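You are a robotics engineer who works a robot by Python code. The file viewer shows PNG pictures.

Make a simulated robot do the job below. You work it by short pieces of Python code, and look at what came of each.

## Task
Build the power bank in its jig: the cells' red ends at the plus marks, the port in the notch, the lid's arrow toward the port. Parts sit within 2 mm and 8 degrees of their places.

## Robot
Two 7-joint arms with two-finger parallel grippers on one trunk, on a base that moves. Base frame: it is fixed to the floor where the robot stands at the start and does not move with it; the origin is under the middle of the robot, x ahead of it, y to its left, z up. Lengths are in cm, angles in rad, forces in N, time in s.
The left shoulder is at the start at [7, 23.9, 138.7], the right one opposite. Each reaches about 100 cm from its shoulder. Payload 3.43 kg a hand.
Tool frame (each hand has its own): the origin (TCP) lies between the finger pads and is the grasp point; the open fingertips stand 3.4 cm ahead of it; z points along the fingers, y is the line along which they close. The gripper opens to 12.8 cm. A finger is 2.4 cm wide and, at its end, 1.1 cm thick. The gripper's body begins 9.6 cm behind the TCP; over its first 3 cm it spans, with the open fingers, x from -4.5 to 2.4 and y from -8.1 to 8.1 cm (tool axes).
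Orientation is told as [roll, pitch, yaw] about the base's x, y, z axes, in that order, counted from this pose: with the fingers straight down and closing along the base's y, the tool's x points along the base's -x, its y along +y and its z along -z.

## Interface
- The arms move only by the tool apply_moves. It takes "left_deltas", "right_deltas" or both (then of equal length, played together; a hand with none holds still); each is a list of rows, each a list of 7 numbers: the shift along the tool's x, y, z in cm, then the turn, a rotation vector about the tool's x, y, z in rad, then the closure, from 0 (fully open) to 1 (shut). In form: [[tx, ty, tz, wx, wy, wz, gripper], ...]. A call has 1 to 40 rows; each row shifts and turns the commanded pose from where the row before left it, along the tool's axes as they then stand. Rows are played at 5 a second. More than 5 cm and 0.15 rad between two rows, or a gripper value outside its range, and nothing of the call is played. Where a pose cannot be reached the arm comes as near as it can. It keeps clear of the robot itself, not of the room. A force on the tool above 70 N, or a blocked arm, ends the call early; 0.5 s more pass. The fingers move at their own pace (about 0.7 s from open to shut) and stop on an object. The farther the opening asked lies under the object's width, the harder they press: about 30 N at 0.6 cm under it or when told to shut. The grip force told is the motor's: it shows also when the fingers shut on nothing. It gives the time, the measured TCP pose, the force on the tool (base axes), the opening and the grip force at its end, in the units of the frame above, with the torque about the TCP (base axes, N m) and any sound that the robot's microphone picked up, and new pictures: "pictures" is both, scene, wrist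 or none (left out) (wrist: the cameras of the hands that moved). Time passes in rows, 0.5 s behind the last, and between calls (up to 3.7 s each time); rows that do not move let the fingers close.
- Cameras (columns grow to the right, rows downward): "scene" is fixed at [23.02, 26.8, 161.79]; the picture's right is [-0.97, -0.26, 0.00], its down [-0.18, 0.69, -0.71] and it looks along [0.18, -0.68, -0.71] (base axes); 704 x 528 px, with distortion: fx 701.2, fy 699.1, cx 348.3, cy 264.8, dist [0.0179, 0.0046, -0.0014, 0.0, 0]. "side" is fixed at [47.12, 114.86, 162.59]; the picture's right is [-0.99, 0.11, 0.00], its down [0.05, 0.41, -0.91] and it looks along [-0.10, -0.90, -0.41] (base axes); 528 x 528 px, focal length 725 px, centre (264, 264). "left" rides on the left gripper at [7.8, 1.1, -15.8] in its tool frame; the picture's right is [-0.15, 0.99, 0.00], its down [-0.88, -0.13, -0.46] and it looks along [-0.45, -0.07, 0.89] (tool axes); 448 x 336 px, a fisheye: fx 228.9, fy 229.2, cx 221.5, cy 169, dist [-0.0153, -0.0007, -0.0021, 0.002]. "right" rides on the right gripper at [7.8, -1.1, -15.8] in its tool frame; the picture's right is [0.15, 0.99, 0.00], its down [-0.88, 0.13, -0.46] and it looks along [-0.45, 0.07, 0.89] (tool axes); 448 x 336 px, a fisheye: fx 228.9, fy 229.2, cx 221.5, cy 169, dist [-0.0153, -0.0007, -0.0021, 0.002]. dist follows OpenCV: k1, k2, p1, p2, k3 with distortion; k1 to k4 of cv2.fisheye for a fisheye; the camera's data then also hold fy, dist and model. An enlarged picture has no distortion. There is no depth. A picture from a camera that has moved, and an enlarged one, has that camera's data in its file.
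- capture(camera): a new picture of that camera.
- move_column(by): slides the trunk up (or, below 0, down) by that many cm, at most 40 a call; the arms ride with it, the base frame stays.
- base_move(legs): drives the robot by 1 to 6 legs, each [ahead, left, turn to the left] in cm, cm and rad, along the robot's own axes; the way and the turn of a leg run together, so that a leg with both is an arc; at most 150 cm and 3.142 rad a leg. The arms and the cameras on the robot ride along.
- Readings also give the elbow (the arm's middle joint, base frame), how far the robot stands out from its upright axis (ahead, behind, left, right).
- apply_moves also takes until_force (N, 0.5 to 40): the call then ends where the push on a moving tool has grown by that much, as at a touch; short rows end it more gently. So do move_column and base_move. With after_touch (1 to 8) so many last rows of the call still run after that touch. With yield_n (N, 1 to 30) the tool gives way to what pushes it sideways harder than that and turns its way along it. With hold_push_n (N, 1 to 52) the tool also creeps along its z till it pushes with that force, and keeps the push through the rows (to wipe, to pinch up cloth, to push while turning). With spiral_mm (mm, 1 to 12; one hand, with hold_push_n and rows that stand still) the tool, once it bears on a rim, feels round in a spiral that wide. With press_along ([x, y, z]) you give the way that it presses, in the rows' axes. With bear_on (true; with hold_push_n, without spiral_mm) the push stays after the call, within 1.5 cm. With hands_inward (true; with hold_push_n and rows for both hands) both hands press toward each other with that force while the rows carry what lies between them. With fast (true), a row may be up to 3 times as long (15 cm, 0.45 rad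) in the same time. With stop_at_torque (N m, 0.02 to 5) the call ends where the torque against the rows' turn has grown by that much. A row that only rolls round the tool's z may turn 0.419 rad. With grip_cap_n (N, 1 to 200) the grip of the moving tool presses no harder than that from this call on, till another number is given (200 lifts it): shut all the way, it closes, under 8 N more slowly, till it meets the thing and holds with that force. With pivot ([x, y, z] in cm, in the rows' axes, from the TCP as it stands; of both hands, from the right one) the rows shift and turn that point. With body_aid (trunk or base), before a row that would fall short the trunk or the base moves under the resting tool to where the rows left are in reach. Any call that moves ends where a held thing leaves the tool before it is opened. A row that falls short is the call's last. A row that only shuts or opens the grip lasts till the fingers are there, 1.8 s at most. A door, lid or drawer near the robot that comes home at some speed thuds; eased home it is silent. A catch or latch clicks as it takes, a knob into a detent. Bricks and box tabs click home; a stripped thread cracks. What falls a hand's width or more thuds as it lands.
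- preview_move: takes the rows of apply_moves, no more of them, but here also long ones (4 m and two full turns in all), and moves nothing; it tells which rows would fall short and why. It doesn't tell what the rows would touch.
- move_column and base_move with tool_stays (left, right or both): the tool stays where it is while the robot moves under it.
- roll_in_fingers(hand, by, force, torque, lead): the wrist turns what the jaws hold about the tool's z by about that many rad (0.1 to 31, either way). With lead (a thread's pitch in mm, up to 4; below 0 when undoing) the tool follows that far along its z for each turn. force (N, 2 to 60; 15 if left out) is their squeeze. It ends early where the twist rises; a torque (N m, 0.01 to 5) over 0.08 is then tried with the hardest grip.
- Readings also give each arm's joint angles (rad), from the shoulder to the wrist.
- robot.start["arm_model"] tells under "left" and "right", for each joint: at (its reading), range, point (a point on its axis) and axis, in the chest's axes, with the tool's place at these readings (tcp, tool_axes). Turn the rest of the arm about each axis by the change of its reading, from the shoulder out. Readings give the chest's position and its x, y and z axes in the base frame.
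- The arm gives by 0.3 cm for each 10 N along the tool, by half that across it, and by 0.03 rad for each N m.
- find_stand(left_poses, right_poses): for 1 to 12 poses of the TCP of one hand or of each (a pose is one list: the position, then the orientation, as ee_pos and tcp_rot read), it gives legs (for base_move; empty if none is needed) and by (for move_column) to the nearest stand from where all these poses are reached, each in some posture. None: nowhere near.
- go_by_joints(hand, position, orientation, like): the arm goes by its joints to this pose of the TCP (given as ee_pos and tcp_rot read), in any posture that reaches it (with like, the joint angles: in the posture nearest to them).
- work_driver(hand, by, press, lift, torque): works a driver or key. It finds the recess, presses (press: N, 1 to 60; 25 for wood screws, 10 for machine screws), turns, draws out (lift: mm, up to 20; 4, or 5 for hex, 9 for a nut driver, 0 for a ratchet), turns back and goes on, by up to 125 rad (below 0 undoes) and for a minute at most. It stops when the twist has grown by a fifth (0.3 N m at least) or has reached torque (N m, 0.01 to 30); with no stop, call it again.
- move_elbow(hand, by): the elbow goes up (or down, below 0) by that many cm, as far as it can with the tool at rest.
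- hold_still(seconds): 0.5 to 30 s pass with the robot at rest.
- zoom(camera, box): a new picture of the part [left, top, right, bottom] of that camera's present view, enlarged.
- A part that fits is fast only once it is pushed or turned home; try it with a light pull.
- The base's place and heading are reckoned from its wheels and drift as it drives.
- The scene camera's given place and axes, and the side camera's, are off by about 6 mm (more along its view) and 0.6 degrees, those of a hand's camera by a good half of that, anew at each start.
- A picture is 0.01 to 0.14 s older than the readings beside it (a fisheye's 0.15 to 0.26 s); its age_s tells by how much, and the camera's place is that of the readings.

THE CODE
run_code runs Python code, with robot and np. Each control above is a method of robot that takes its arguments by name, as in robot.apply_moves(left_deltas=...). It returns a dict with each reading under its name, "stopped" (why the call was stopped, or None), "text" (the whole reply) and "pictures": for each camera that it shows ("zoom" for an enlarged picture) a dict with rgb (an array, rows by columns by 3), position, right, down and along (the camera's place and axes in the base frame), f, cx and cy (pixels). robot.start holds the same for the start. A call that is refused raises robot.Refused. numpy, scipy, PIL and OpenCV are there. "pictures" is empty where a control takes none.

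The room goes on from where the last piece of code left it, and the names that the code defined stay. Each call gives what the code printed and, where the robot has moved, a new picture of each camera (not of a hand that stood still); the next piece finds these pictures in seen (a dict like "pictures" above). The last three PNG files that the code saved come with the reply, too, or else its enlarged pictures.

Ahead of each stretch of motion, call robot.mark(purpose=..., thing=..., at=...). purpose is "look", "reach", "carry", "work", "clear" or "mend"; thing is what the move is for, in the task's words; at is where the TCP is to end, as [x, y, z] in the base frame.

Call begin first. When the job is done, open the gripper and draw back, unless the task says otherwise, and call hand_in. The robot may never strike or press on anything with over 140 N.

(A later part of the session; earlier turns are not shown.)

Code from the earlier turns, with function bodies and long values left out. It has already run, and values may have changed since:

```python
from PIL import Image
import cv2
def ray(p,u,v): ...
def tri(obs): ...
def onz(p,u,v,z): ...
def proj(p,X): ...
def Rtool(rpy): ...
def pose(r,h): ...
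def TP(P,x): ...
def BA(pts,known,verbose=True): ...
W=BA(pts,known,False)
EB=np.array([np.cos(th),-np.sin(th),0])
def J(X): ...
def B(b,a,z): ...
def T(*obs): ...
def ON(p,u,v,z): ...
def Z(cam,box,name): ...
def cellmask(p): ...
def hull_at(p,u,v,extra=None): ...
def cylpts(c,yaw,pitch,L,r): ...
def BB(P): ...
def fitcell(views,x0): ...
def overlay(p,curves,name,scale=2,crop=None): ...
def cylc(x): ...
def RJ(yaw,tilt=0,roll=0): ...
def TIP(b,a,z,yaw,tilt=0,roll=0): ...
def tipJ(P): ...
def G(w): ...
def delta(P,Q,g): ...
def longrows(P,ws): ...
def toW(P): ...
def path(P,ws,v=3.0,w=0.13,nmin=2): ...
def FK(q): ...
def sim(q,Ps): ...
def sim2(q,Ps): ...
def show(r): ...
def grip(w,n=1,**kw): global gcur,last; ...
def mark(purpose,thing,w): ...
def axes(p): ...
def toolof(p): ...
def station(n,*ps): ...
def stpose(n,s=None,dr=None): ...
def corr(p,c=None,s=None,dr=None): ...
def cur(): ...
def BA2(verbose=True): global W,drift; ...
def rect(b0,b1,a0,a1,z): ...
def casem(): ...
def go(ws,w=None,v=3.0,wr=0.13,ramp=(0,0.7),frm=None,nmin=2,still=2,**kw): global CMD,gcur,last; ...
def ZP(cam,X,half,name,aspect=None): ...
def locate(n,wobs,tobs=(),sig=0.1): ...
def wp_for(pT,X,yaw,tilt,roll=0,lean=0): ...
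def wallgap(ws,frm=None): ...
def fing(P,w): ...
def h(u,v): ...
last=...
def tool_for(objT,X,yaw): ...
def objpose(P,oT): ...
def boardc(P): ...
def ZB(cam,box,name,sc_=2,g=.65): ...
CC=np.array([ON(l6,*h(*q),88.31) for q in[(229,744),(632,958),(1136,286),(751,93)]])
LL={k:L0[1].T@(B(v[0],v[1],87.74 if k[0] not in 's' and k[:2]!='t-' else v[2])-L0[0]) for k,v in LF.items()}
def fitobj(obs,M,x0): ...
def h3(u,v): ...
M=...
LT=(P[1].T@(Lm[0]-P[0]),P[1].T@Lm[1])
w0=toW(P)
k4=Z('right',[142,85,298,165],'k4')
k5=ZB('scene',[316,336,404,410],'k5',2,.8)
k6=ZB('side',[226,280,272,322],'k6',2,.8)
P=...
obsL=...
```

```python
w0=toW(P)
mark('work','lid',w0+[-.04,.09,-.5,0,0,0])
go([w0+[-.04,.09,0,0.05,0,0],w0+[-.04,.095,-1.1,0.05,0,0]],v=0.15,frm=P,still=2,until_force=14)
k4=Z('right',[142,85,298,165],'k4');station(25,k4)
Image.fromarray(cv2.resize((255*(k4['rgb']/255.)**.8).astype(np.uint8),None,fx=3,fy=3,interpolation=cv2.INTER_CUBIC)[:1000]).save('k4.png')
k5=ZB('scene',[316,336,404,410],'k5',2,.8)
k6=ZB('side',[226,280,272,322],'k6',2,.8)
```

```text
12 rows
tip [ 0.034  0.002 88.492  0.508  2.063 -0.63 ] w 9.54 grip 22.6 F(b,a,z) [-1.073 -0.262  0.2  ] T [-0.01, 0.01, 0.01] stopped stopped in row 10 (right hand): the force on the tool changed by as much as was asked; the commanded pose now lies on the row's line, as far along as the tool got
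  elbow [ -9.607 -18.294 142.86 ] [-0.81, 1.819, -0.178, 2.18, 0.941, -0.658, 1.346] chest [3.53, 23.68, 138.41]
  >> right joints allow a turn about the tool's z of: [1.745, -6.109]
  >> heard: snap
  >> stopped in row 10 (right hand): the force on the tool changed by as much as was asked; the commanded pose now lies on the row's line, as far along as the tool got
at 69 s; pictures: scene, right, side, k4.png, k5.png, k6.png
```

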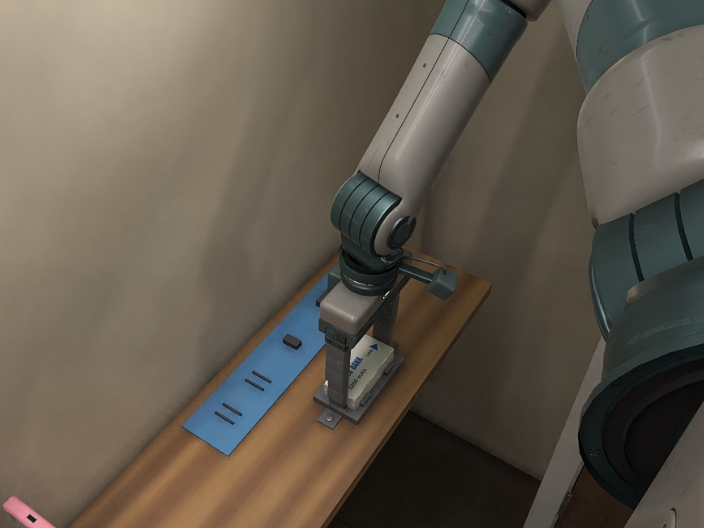

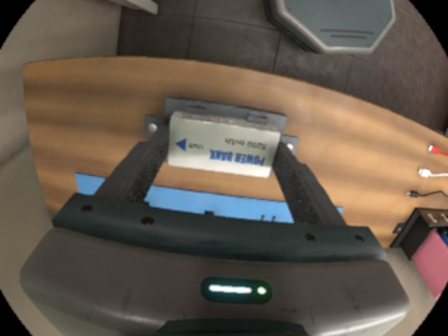

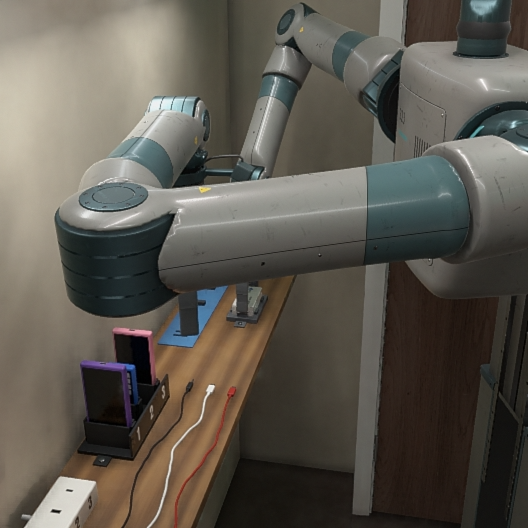

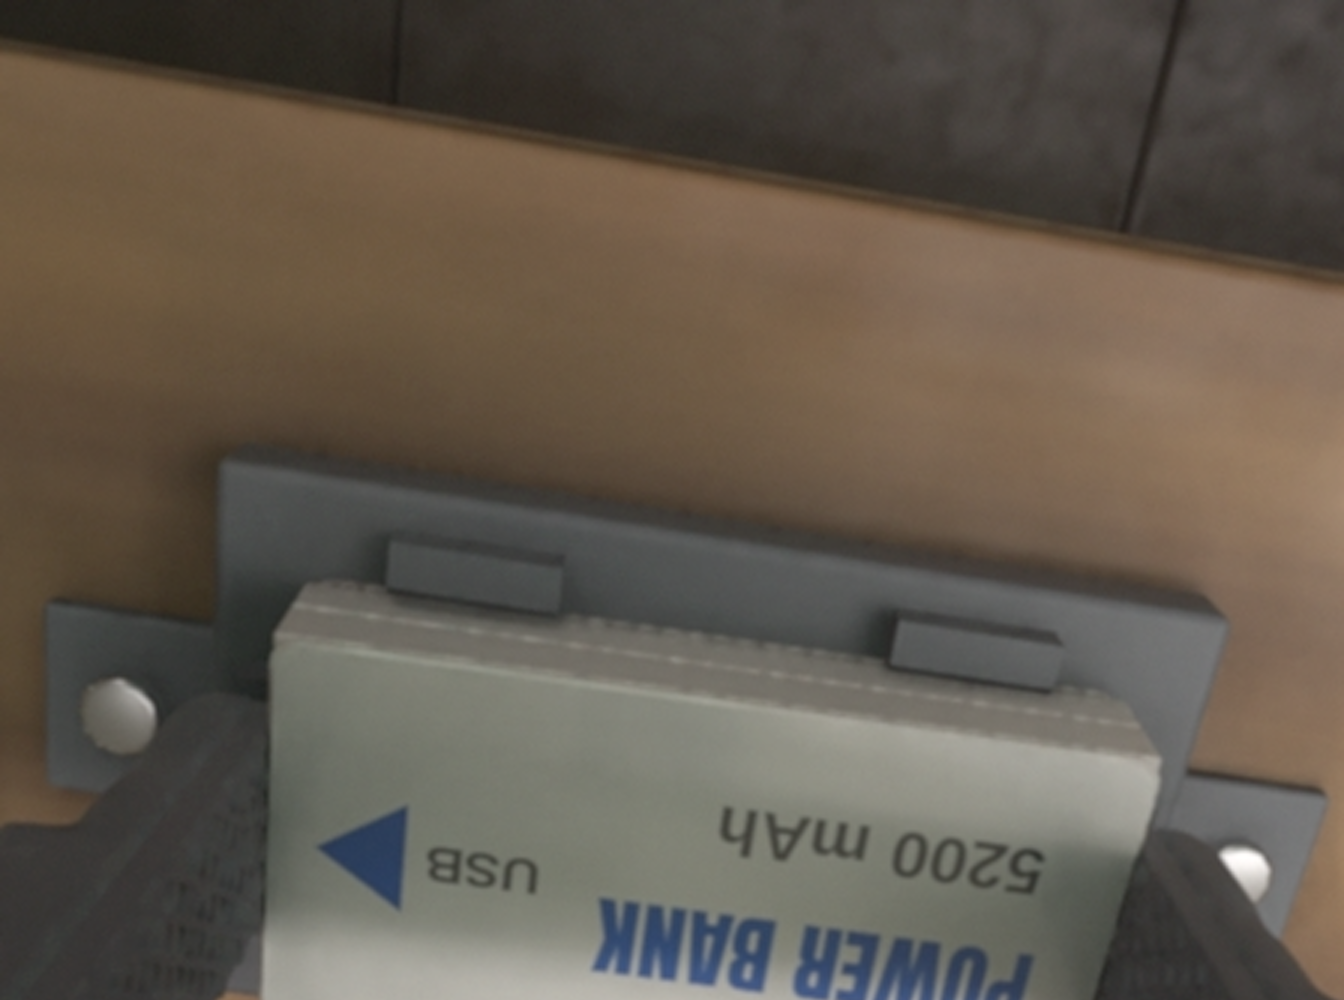

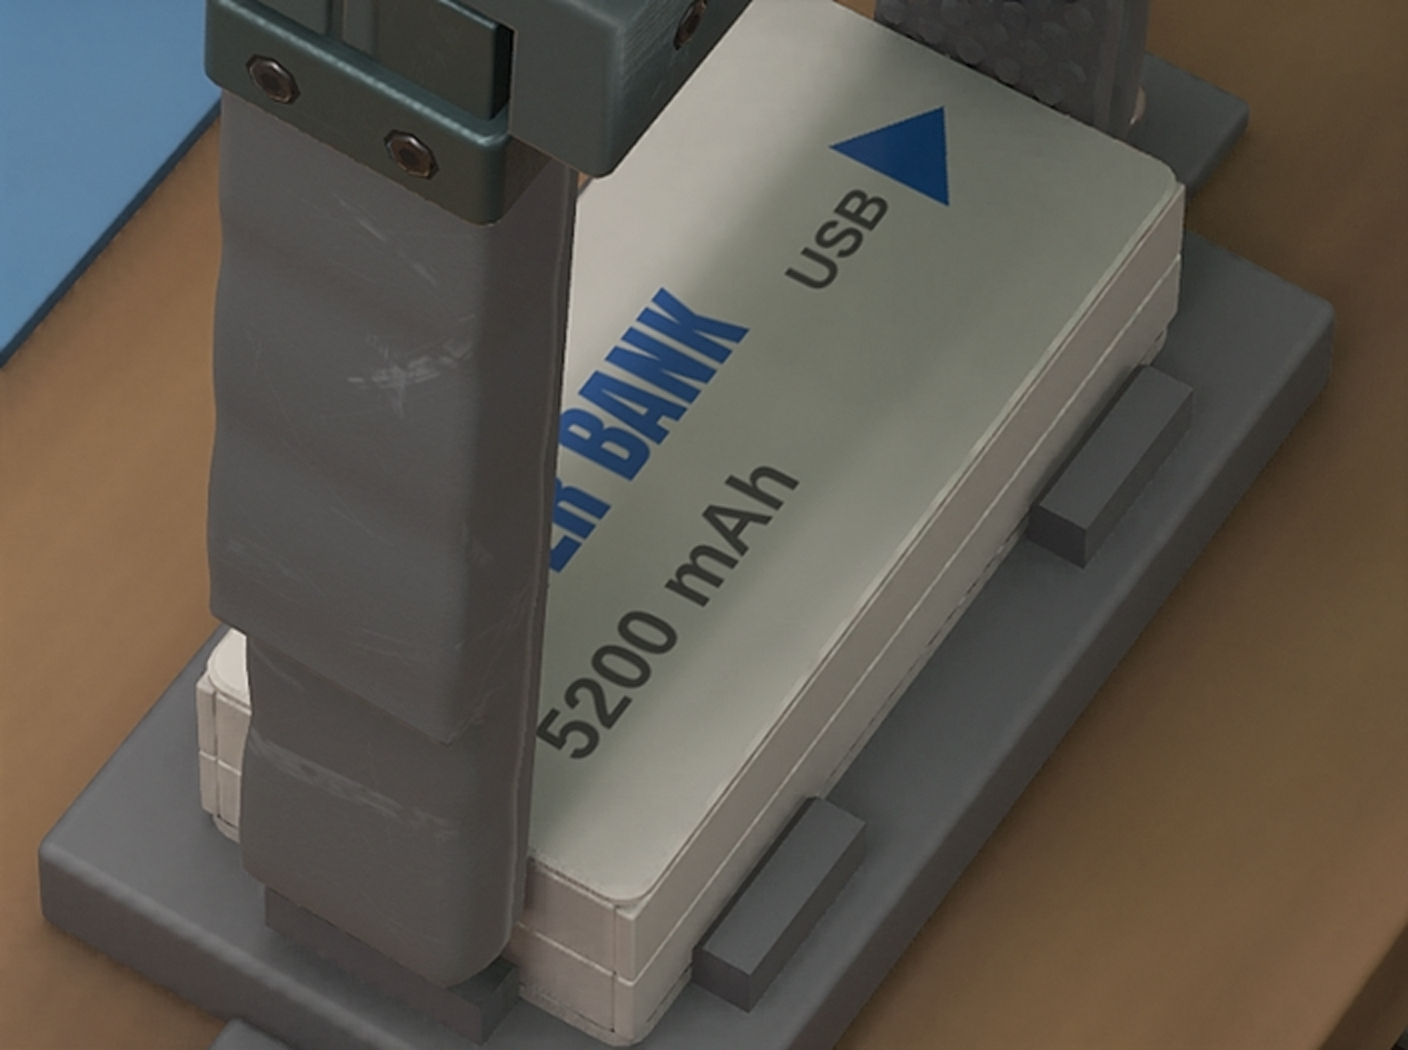

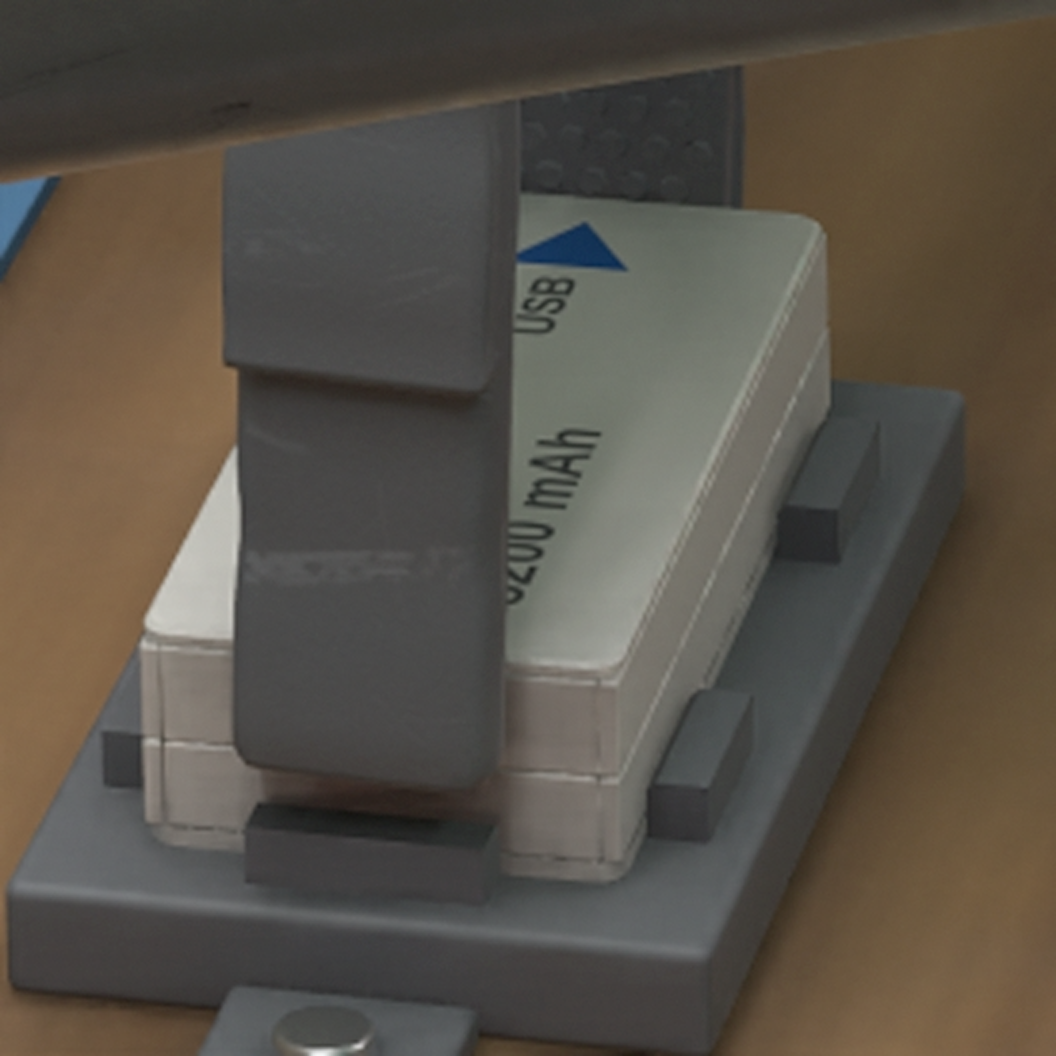

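```python
P=TIP(0.09,0.05,88.47,0.55,2.15,-0.65);w0=toW(P)
mark('work','lid',w0+[0,0,.27,0,0,0])
go([w0+[0,0,.27,0,0,0]],v=0.15,frm=P,still=2,until_force=4)
k5=ZB('scene',[316,336,404,410],'k5',1,.8)
k6=ZB('side',[226,280,272,322],'k6',2,.8)
```

```text
5 rows
tip [-0.143  0.083 88.833  0.508  2.177 -0.745] w 9.54 grip 23.2 F(b,a,z) [-0.822 -0.07  -0.9  ] T [0.0, 0.05, -0.03] stopped None
  elbow [ -9.122 -18.414 143.55 ] [-0.787, 1.826, -0.202, 2.187, 0.942, -0.653, 1.347] chest [3.53, 23.66, 138.43]
  >> right joints allow a turn about the tool's z of: [1.745, -6.109]
at 70 s; pictures: scene, right, side, k5.png, k6.png
```

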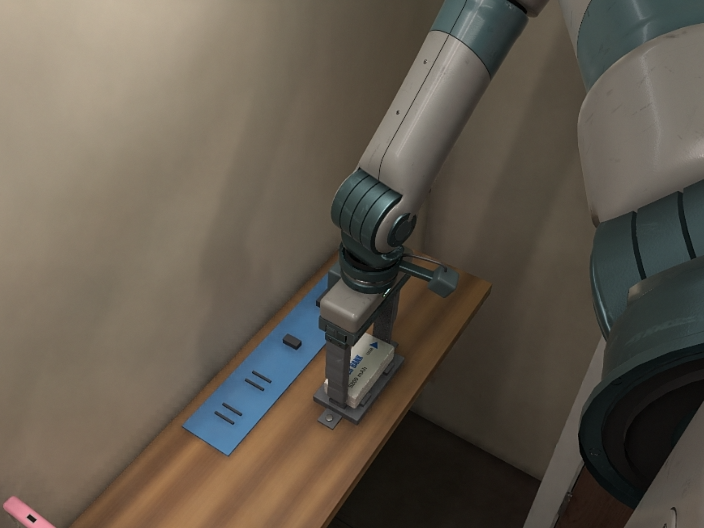

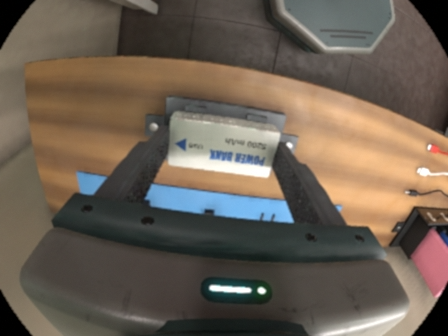

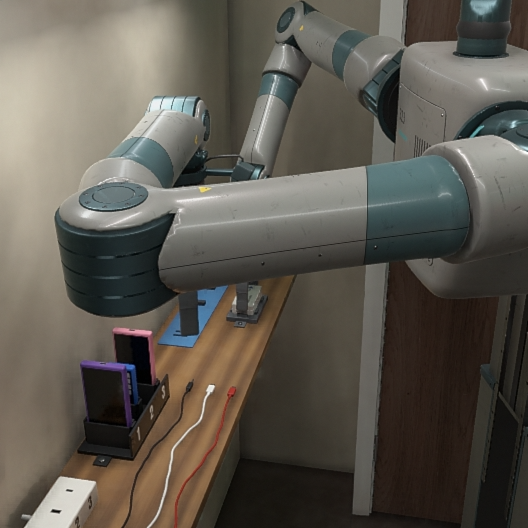

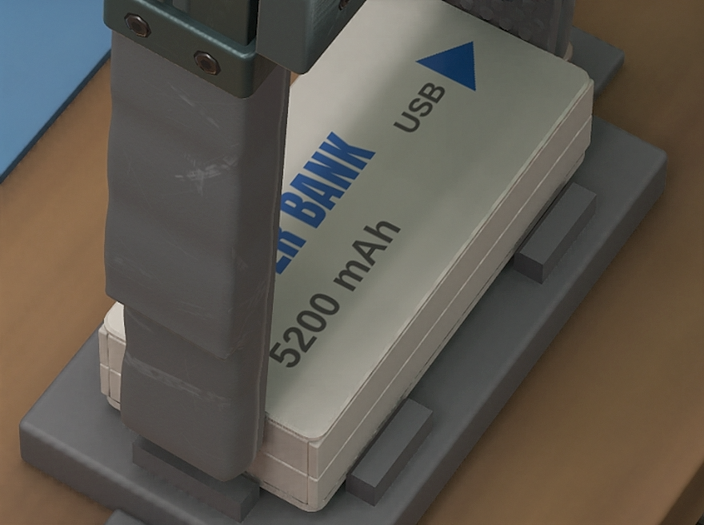

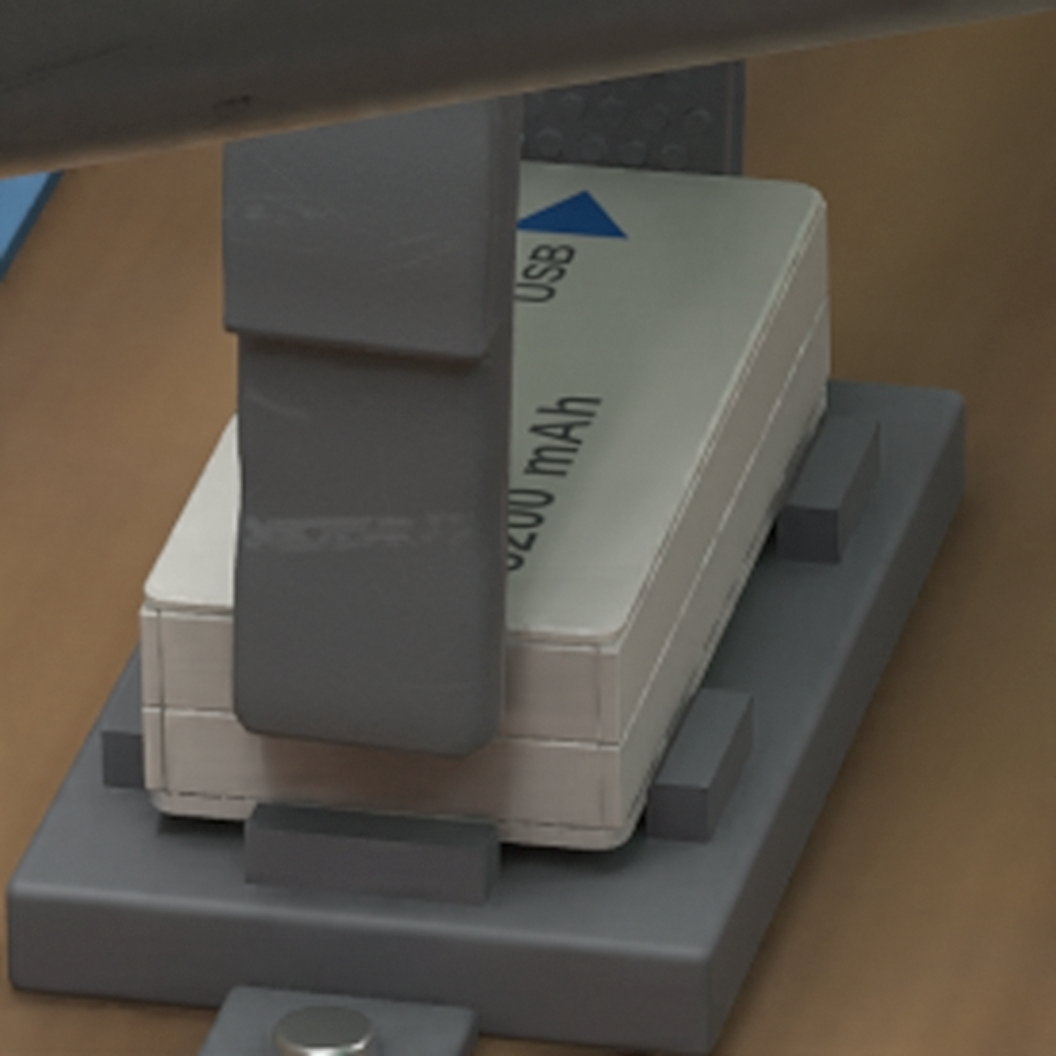

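```python
mark('carry','power bank',w0)
go([w0+[0,0,-.35,0,0,0]],v=0.2,still=1,until_force=7)
w1_=toW(pose(last,'right'))
if w1_[2]<88.68:
    CMD=TIP(*w0)
    mark('clear','lid',(0.5,-7,103,0,2))
    grip(11.2,n=1)
    go([w0+[0,0,3,0,0,0],(0.2,-1.5,96,0.3,2),(0.5,-7,103,0,2)],w=12.8,still=3)
f1=ZP('right',(0,-1,88.5),50,'f1');f2=Z('scene',[300,325,420,435],'f2');f3=Z('side',[215,272,290,335],'f3')
```

```text
5 rows
tip [-0.04   0.048 88.683  0.393  2.521 -0.573] w 9.54 grip 22.9 F(b,a,z) [-0.655 -1.175  1.6  ] T [-0.07, -0.07, 0.04] stopped stopped in row 5 (right hand): the force on the tool changed by as much as was asked; the commanded pose now lies on the row's line, as far along as the tool got
  elbow [ -9.615 -18.889 142.86 ] [-0.806, 1.81, -0.178, 2.183, 0.93, -0.668, 1.351] chest [3.5, 23.67, 138.42]
  >> right joints allow a turn about the tool's z of: [1.745, -6.109]
  >> stopped in row 5 (right hand): the force on the tool changed by as much as was asked; the commanded pose now lies on the row's line, as far along as the tool got
at 72 s; pictures: scene, right, side, f1.png, f2.png, f3.png
```

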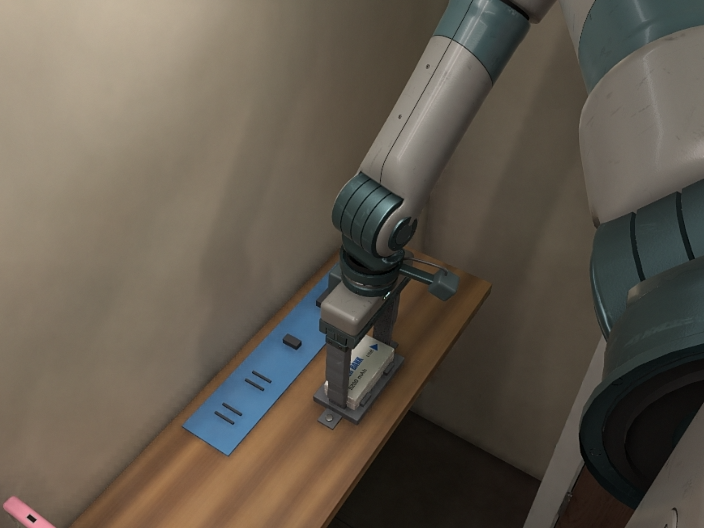

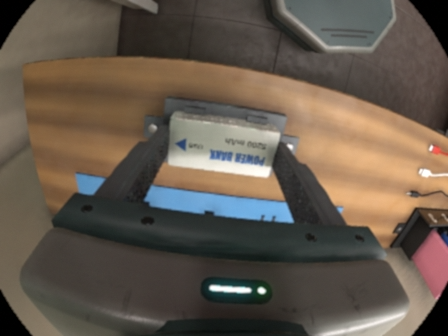

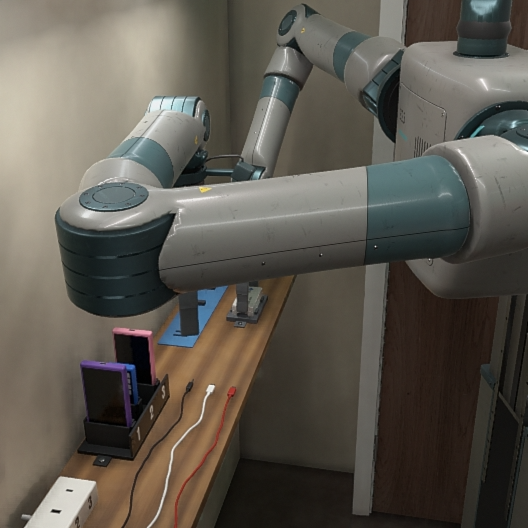

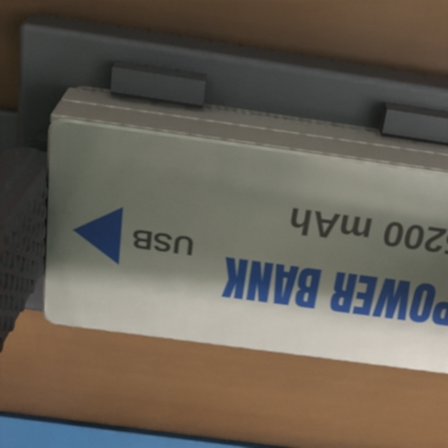

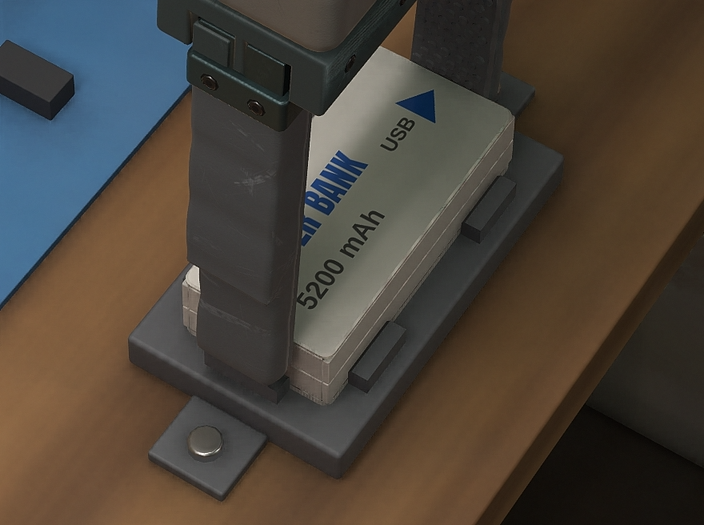

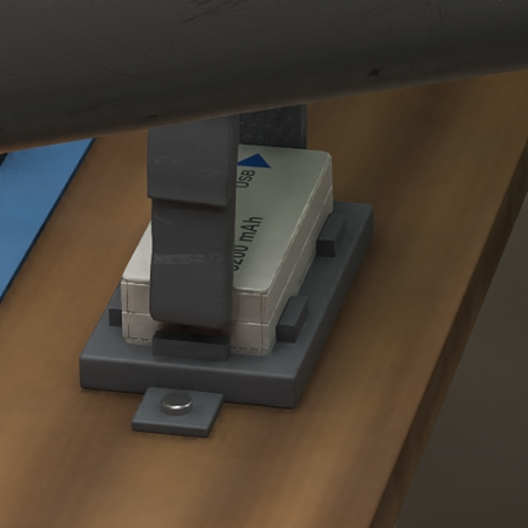

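```python
CMD=TIP(*w0)
mark('clear','lid',(0.5,-7,103,0,2))
grip(11.2,n=1)
go([w0+[0,0,3,0,0,0],(0.2,-1.5,96,0.3,2),(0.5,-7,103,0,2)],w=12.8,still=3)
f1=ZP('right',(0,-1,88.5),50,'f1');f2=Z('scene',[300,325,420,435],'f2');f3=Z('side',[215,272,290,335],'f3')
```

```text
tip [-0.012  0.058 88.673  0.393  2.521 -0.573] w 11.25 grip 0.0 F(b,a,z) [-0.1  0.6  0.2] T [0.03, -0.03, 0.0] stopped None
  elbow [ -9.617 -18.604 143.01 ] [-0.806, 1.81, -0.178, 2.182, 0.932, -0.665, 1.349] chest [3.53, 23.67, 138.42]
  >> right joints allow a turn about the tool's z of: [1.745, -6.109]
10 rows
tip [  0.074  -7.136 102.993  -0.122   2.349  -0.115] w 12.81 grip 0.0 F(b,a,z) [ 0.406  0.667 -1.   ] T [0.0, 0.02, 0.01] stopped None
  elbow [ -5.55   -5.046 163.81 ] [-0.532, 2.421, -0.801, 2.241, 1.269, -0.002, 1.183] chest [3.53, 23.68, 138.48]
  >> right joints allow a turn about the tool's z of: [3.316, -6.283]
at 75 s; pictures: scene, right, side, f1.png, f2.png, f3.png
```

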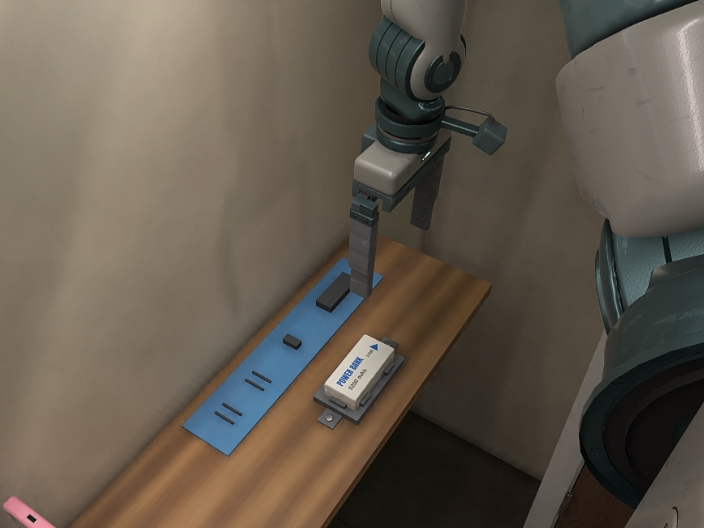

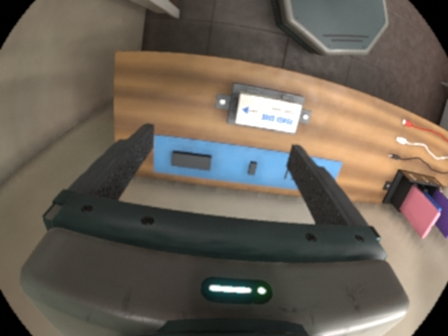

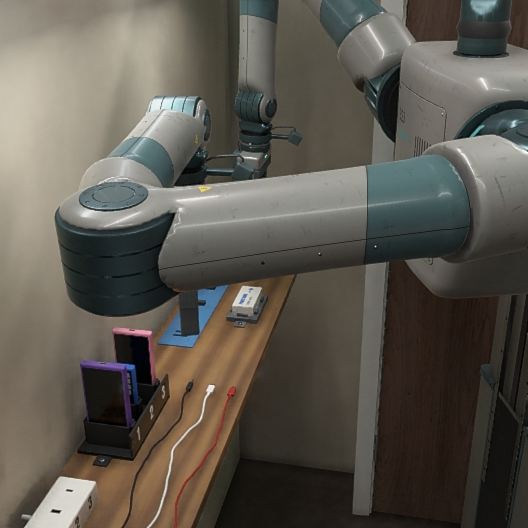

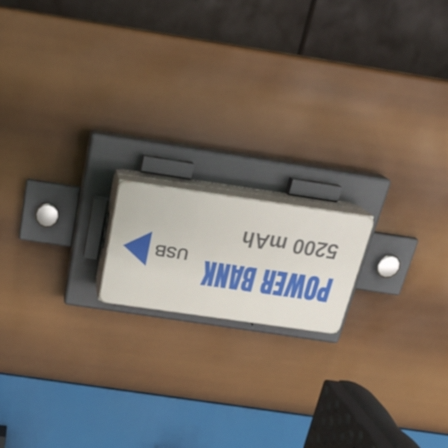

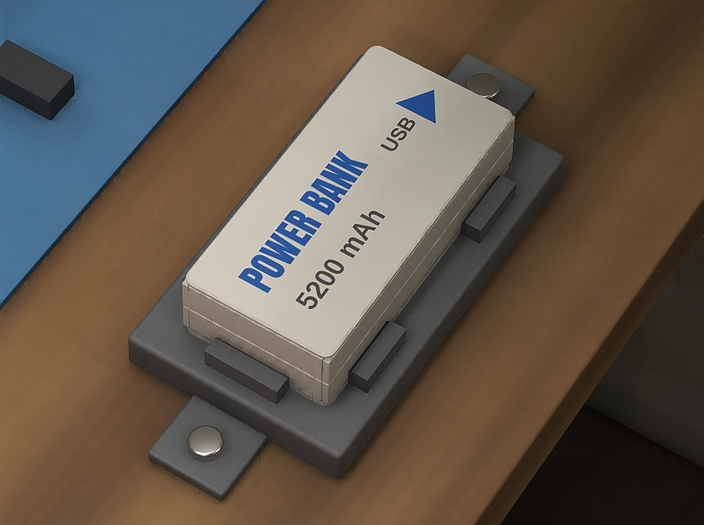

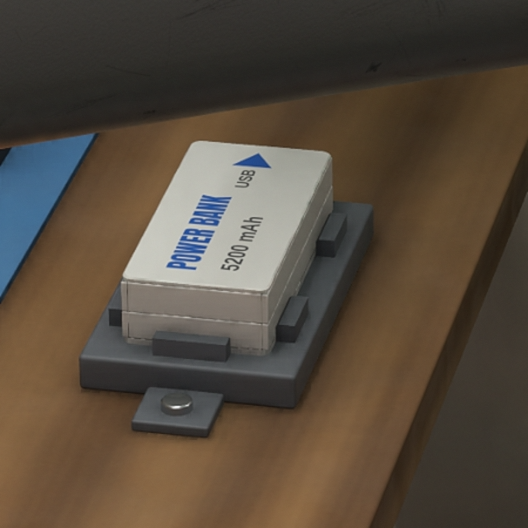

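Request:
hand_in()

```text
Handed in.
```

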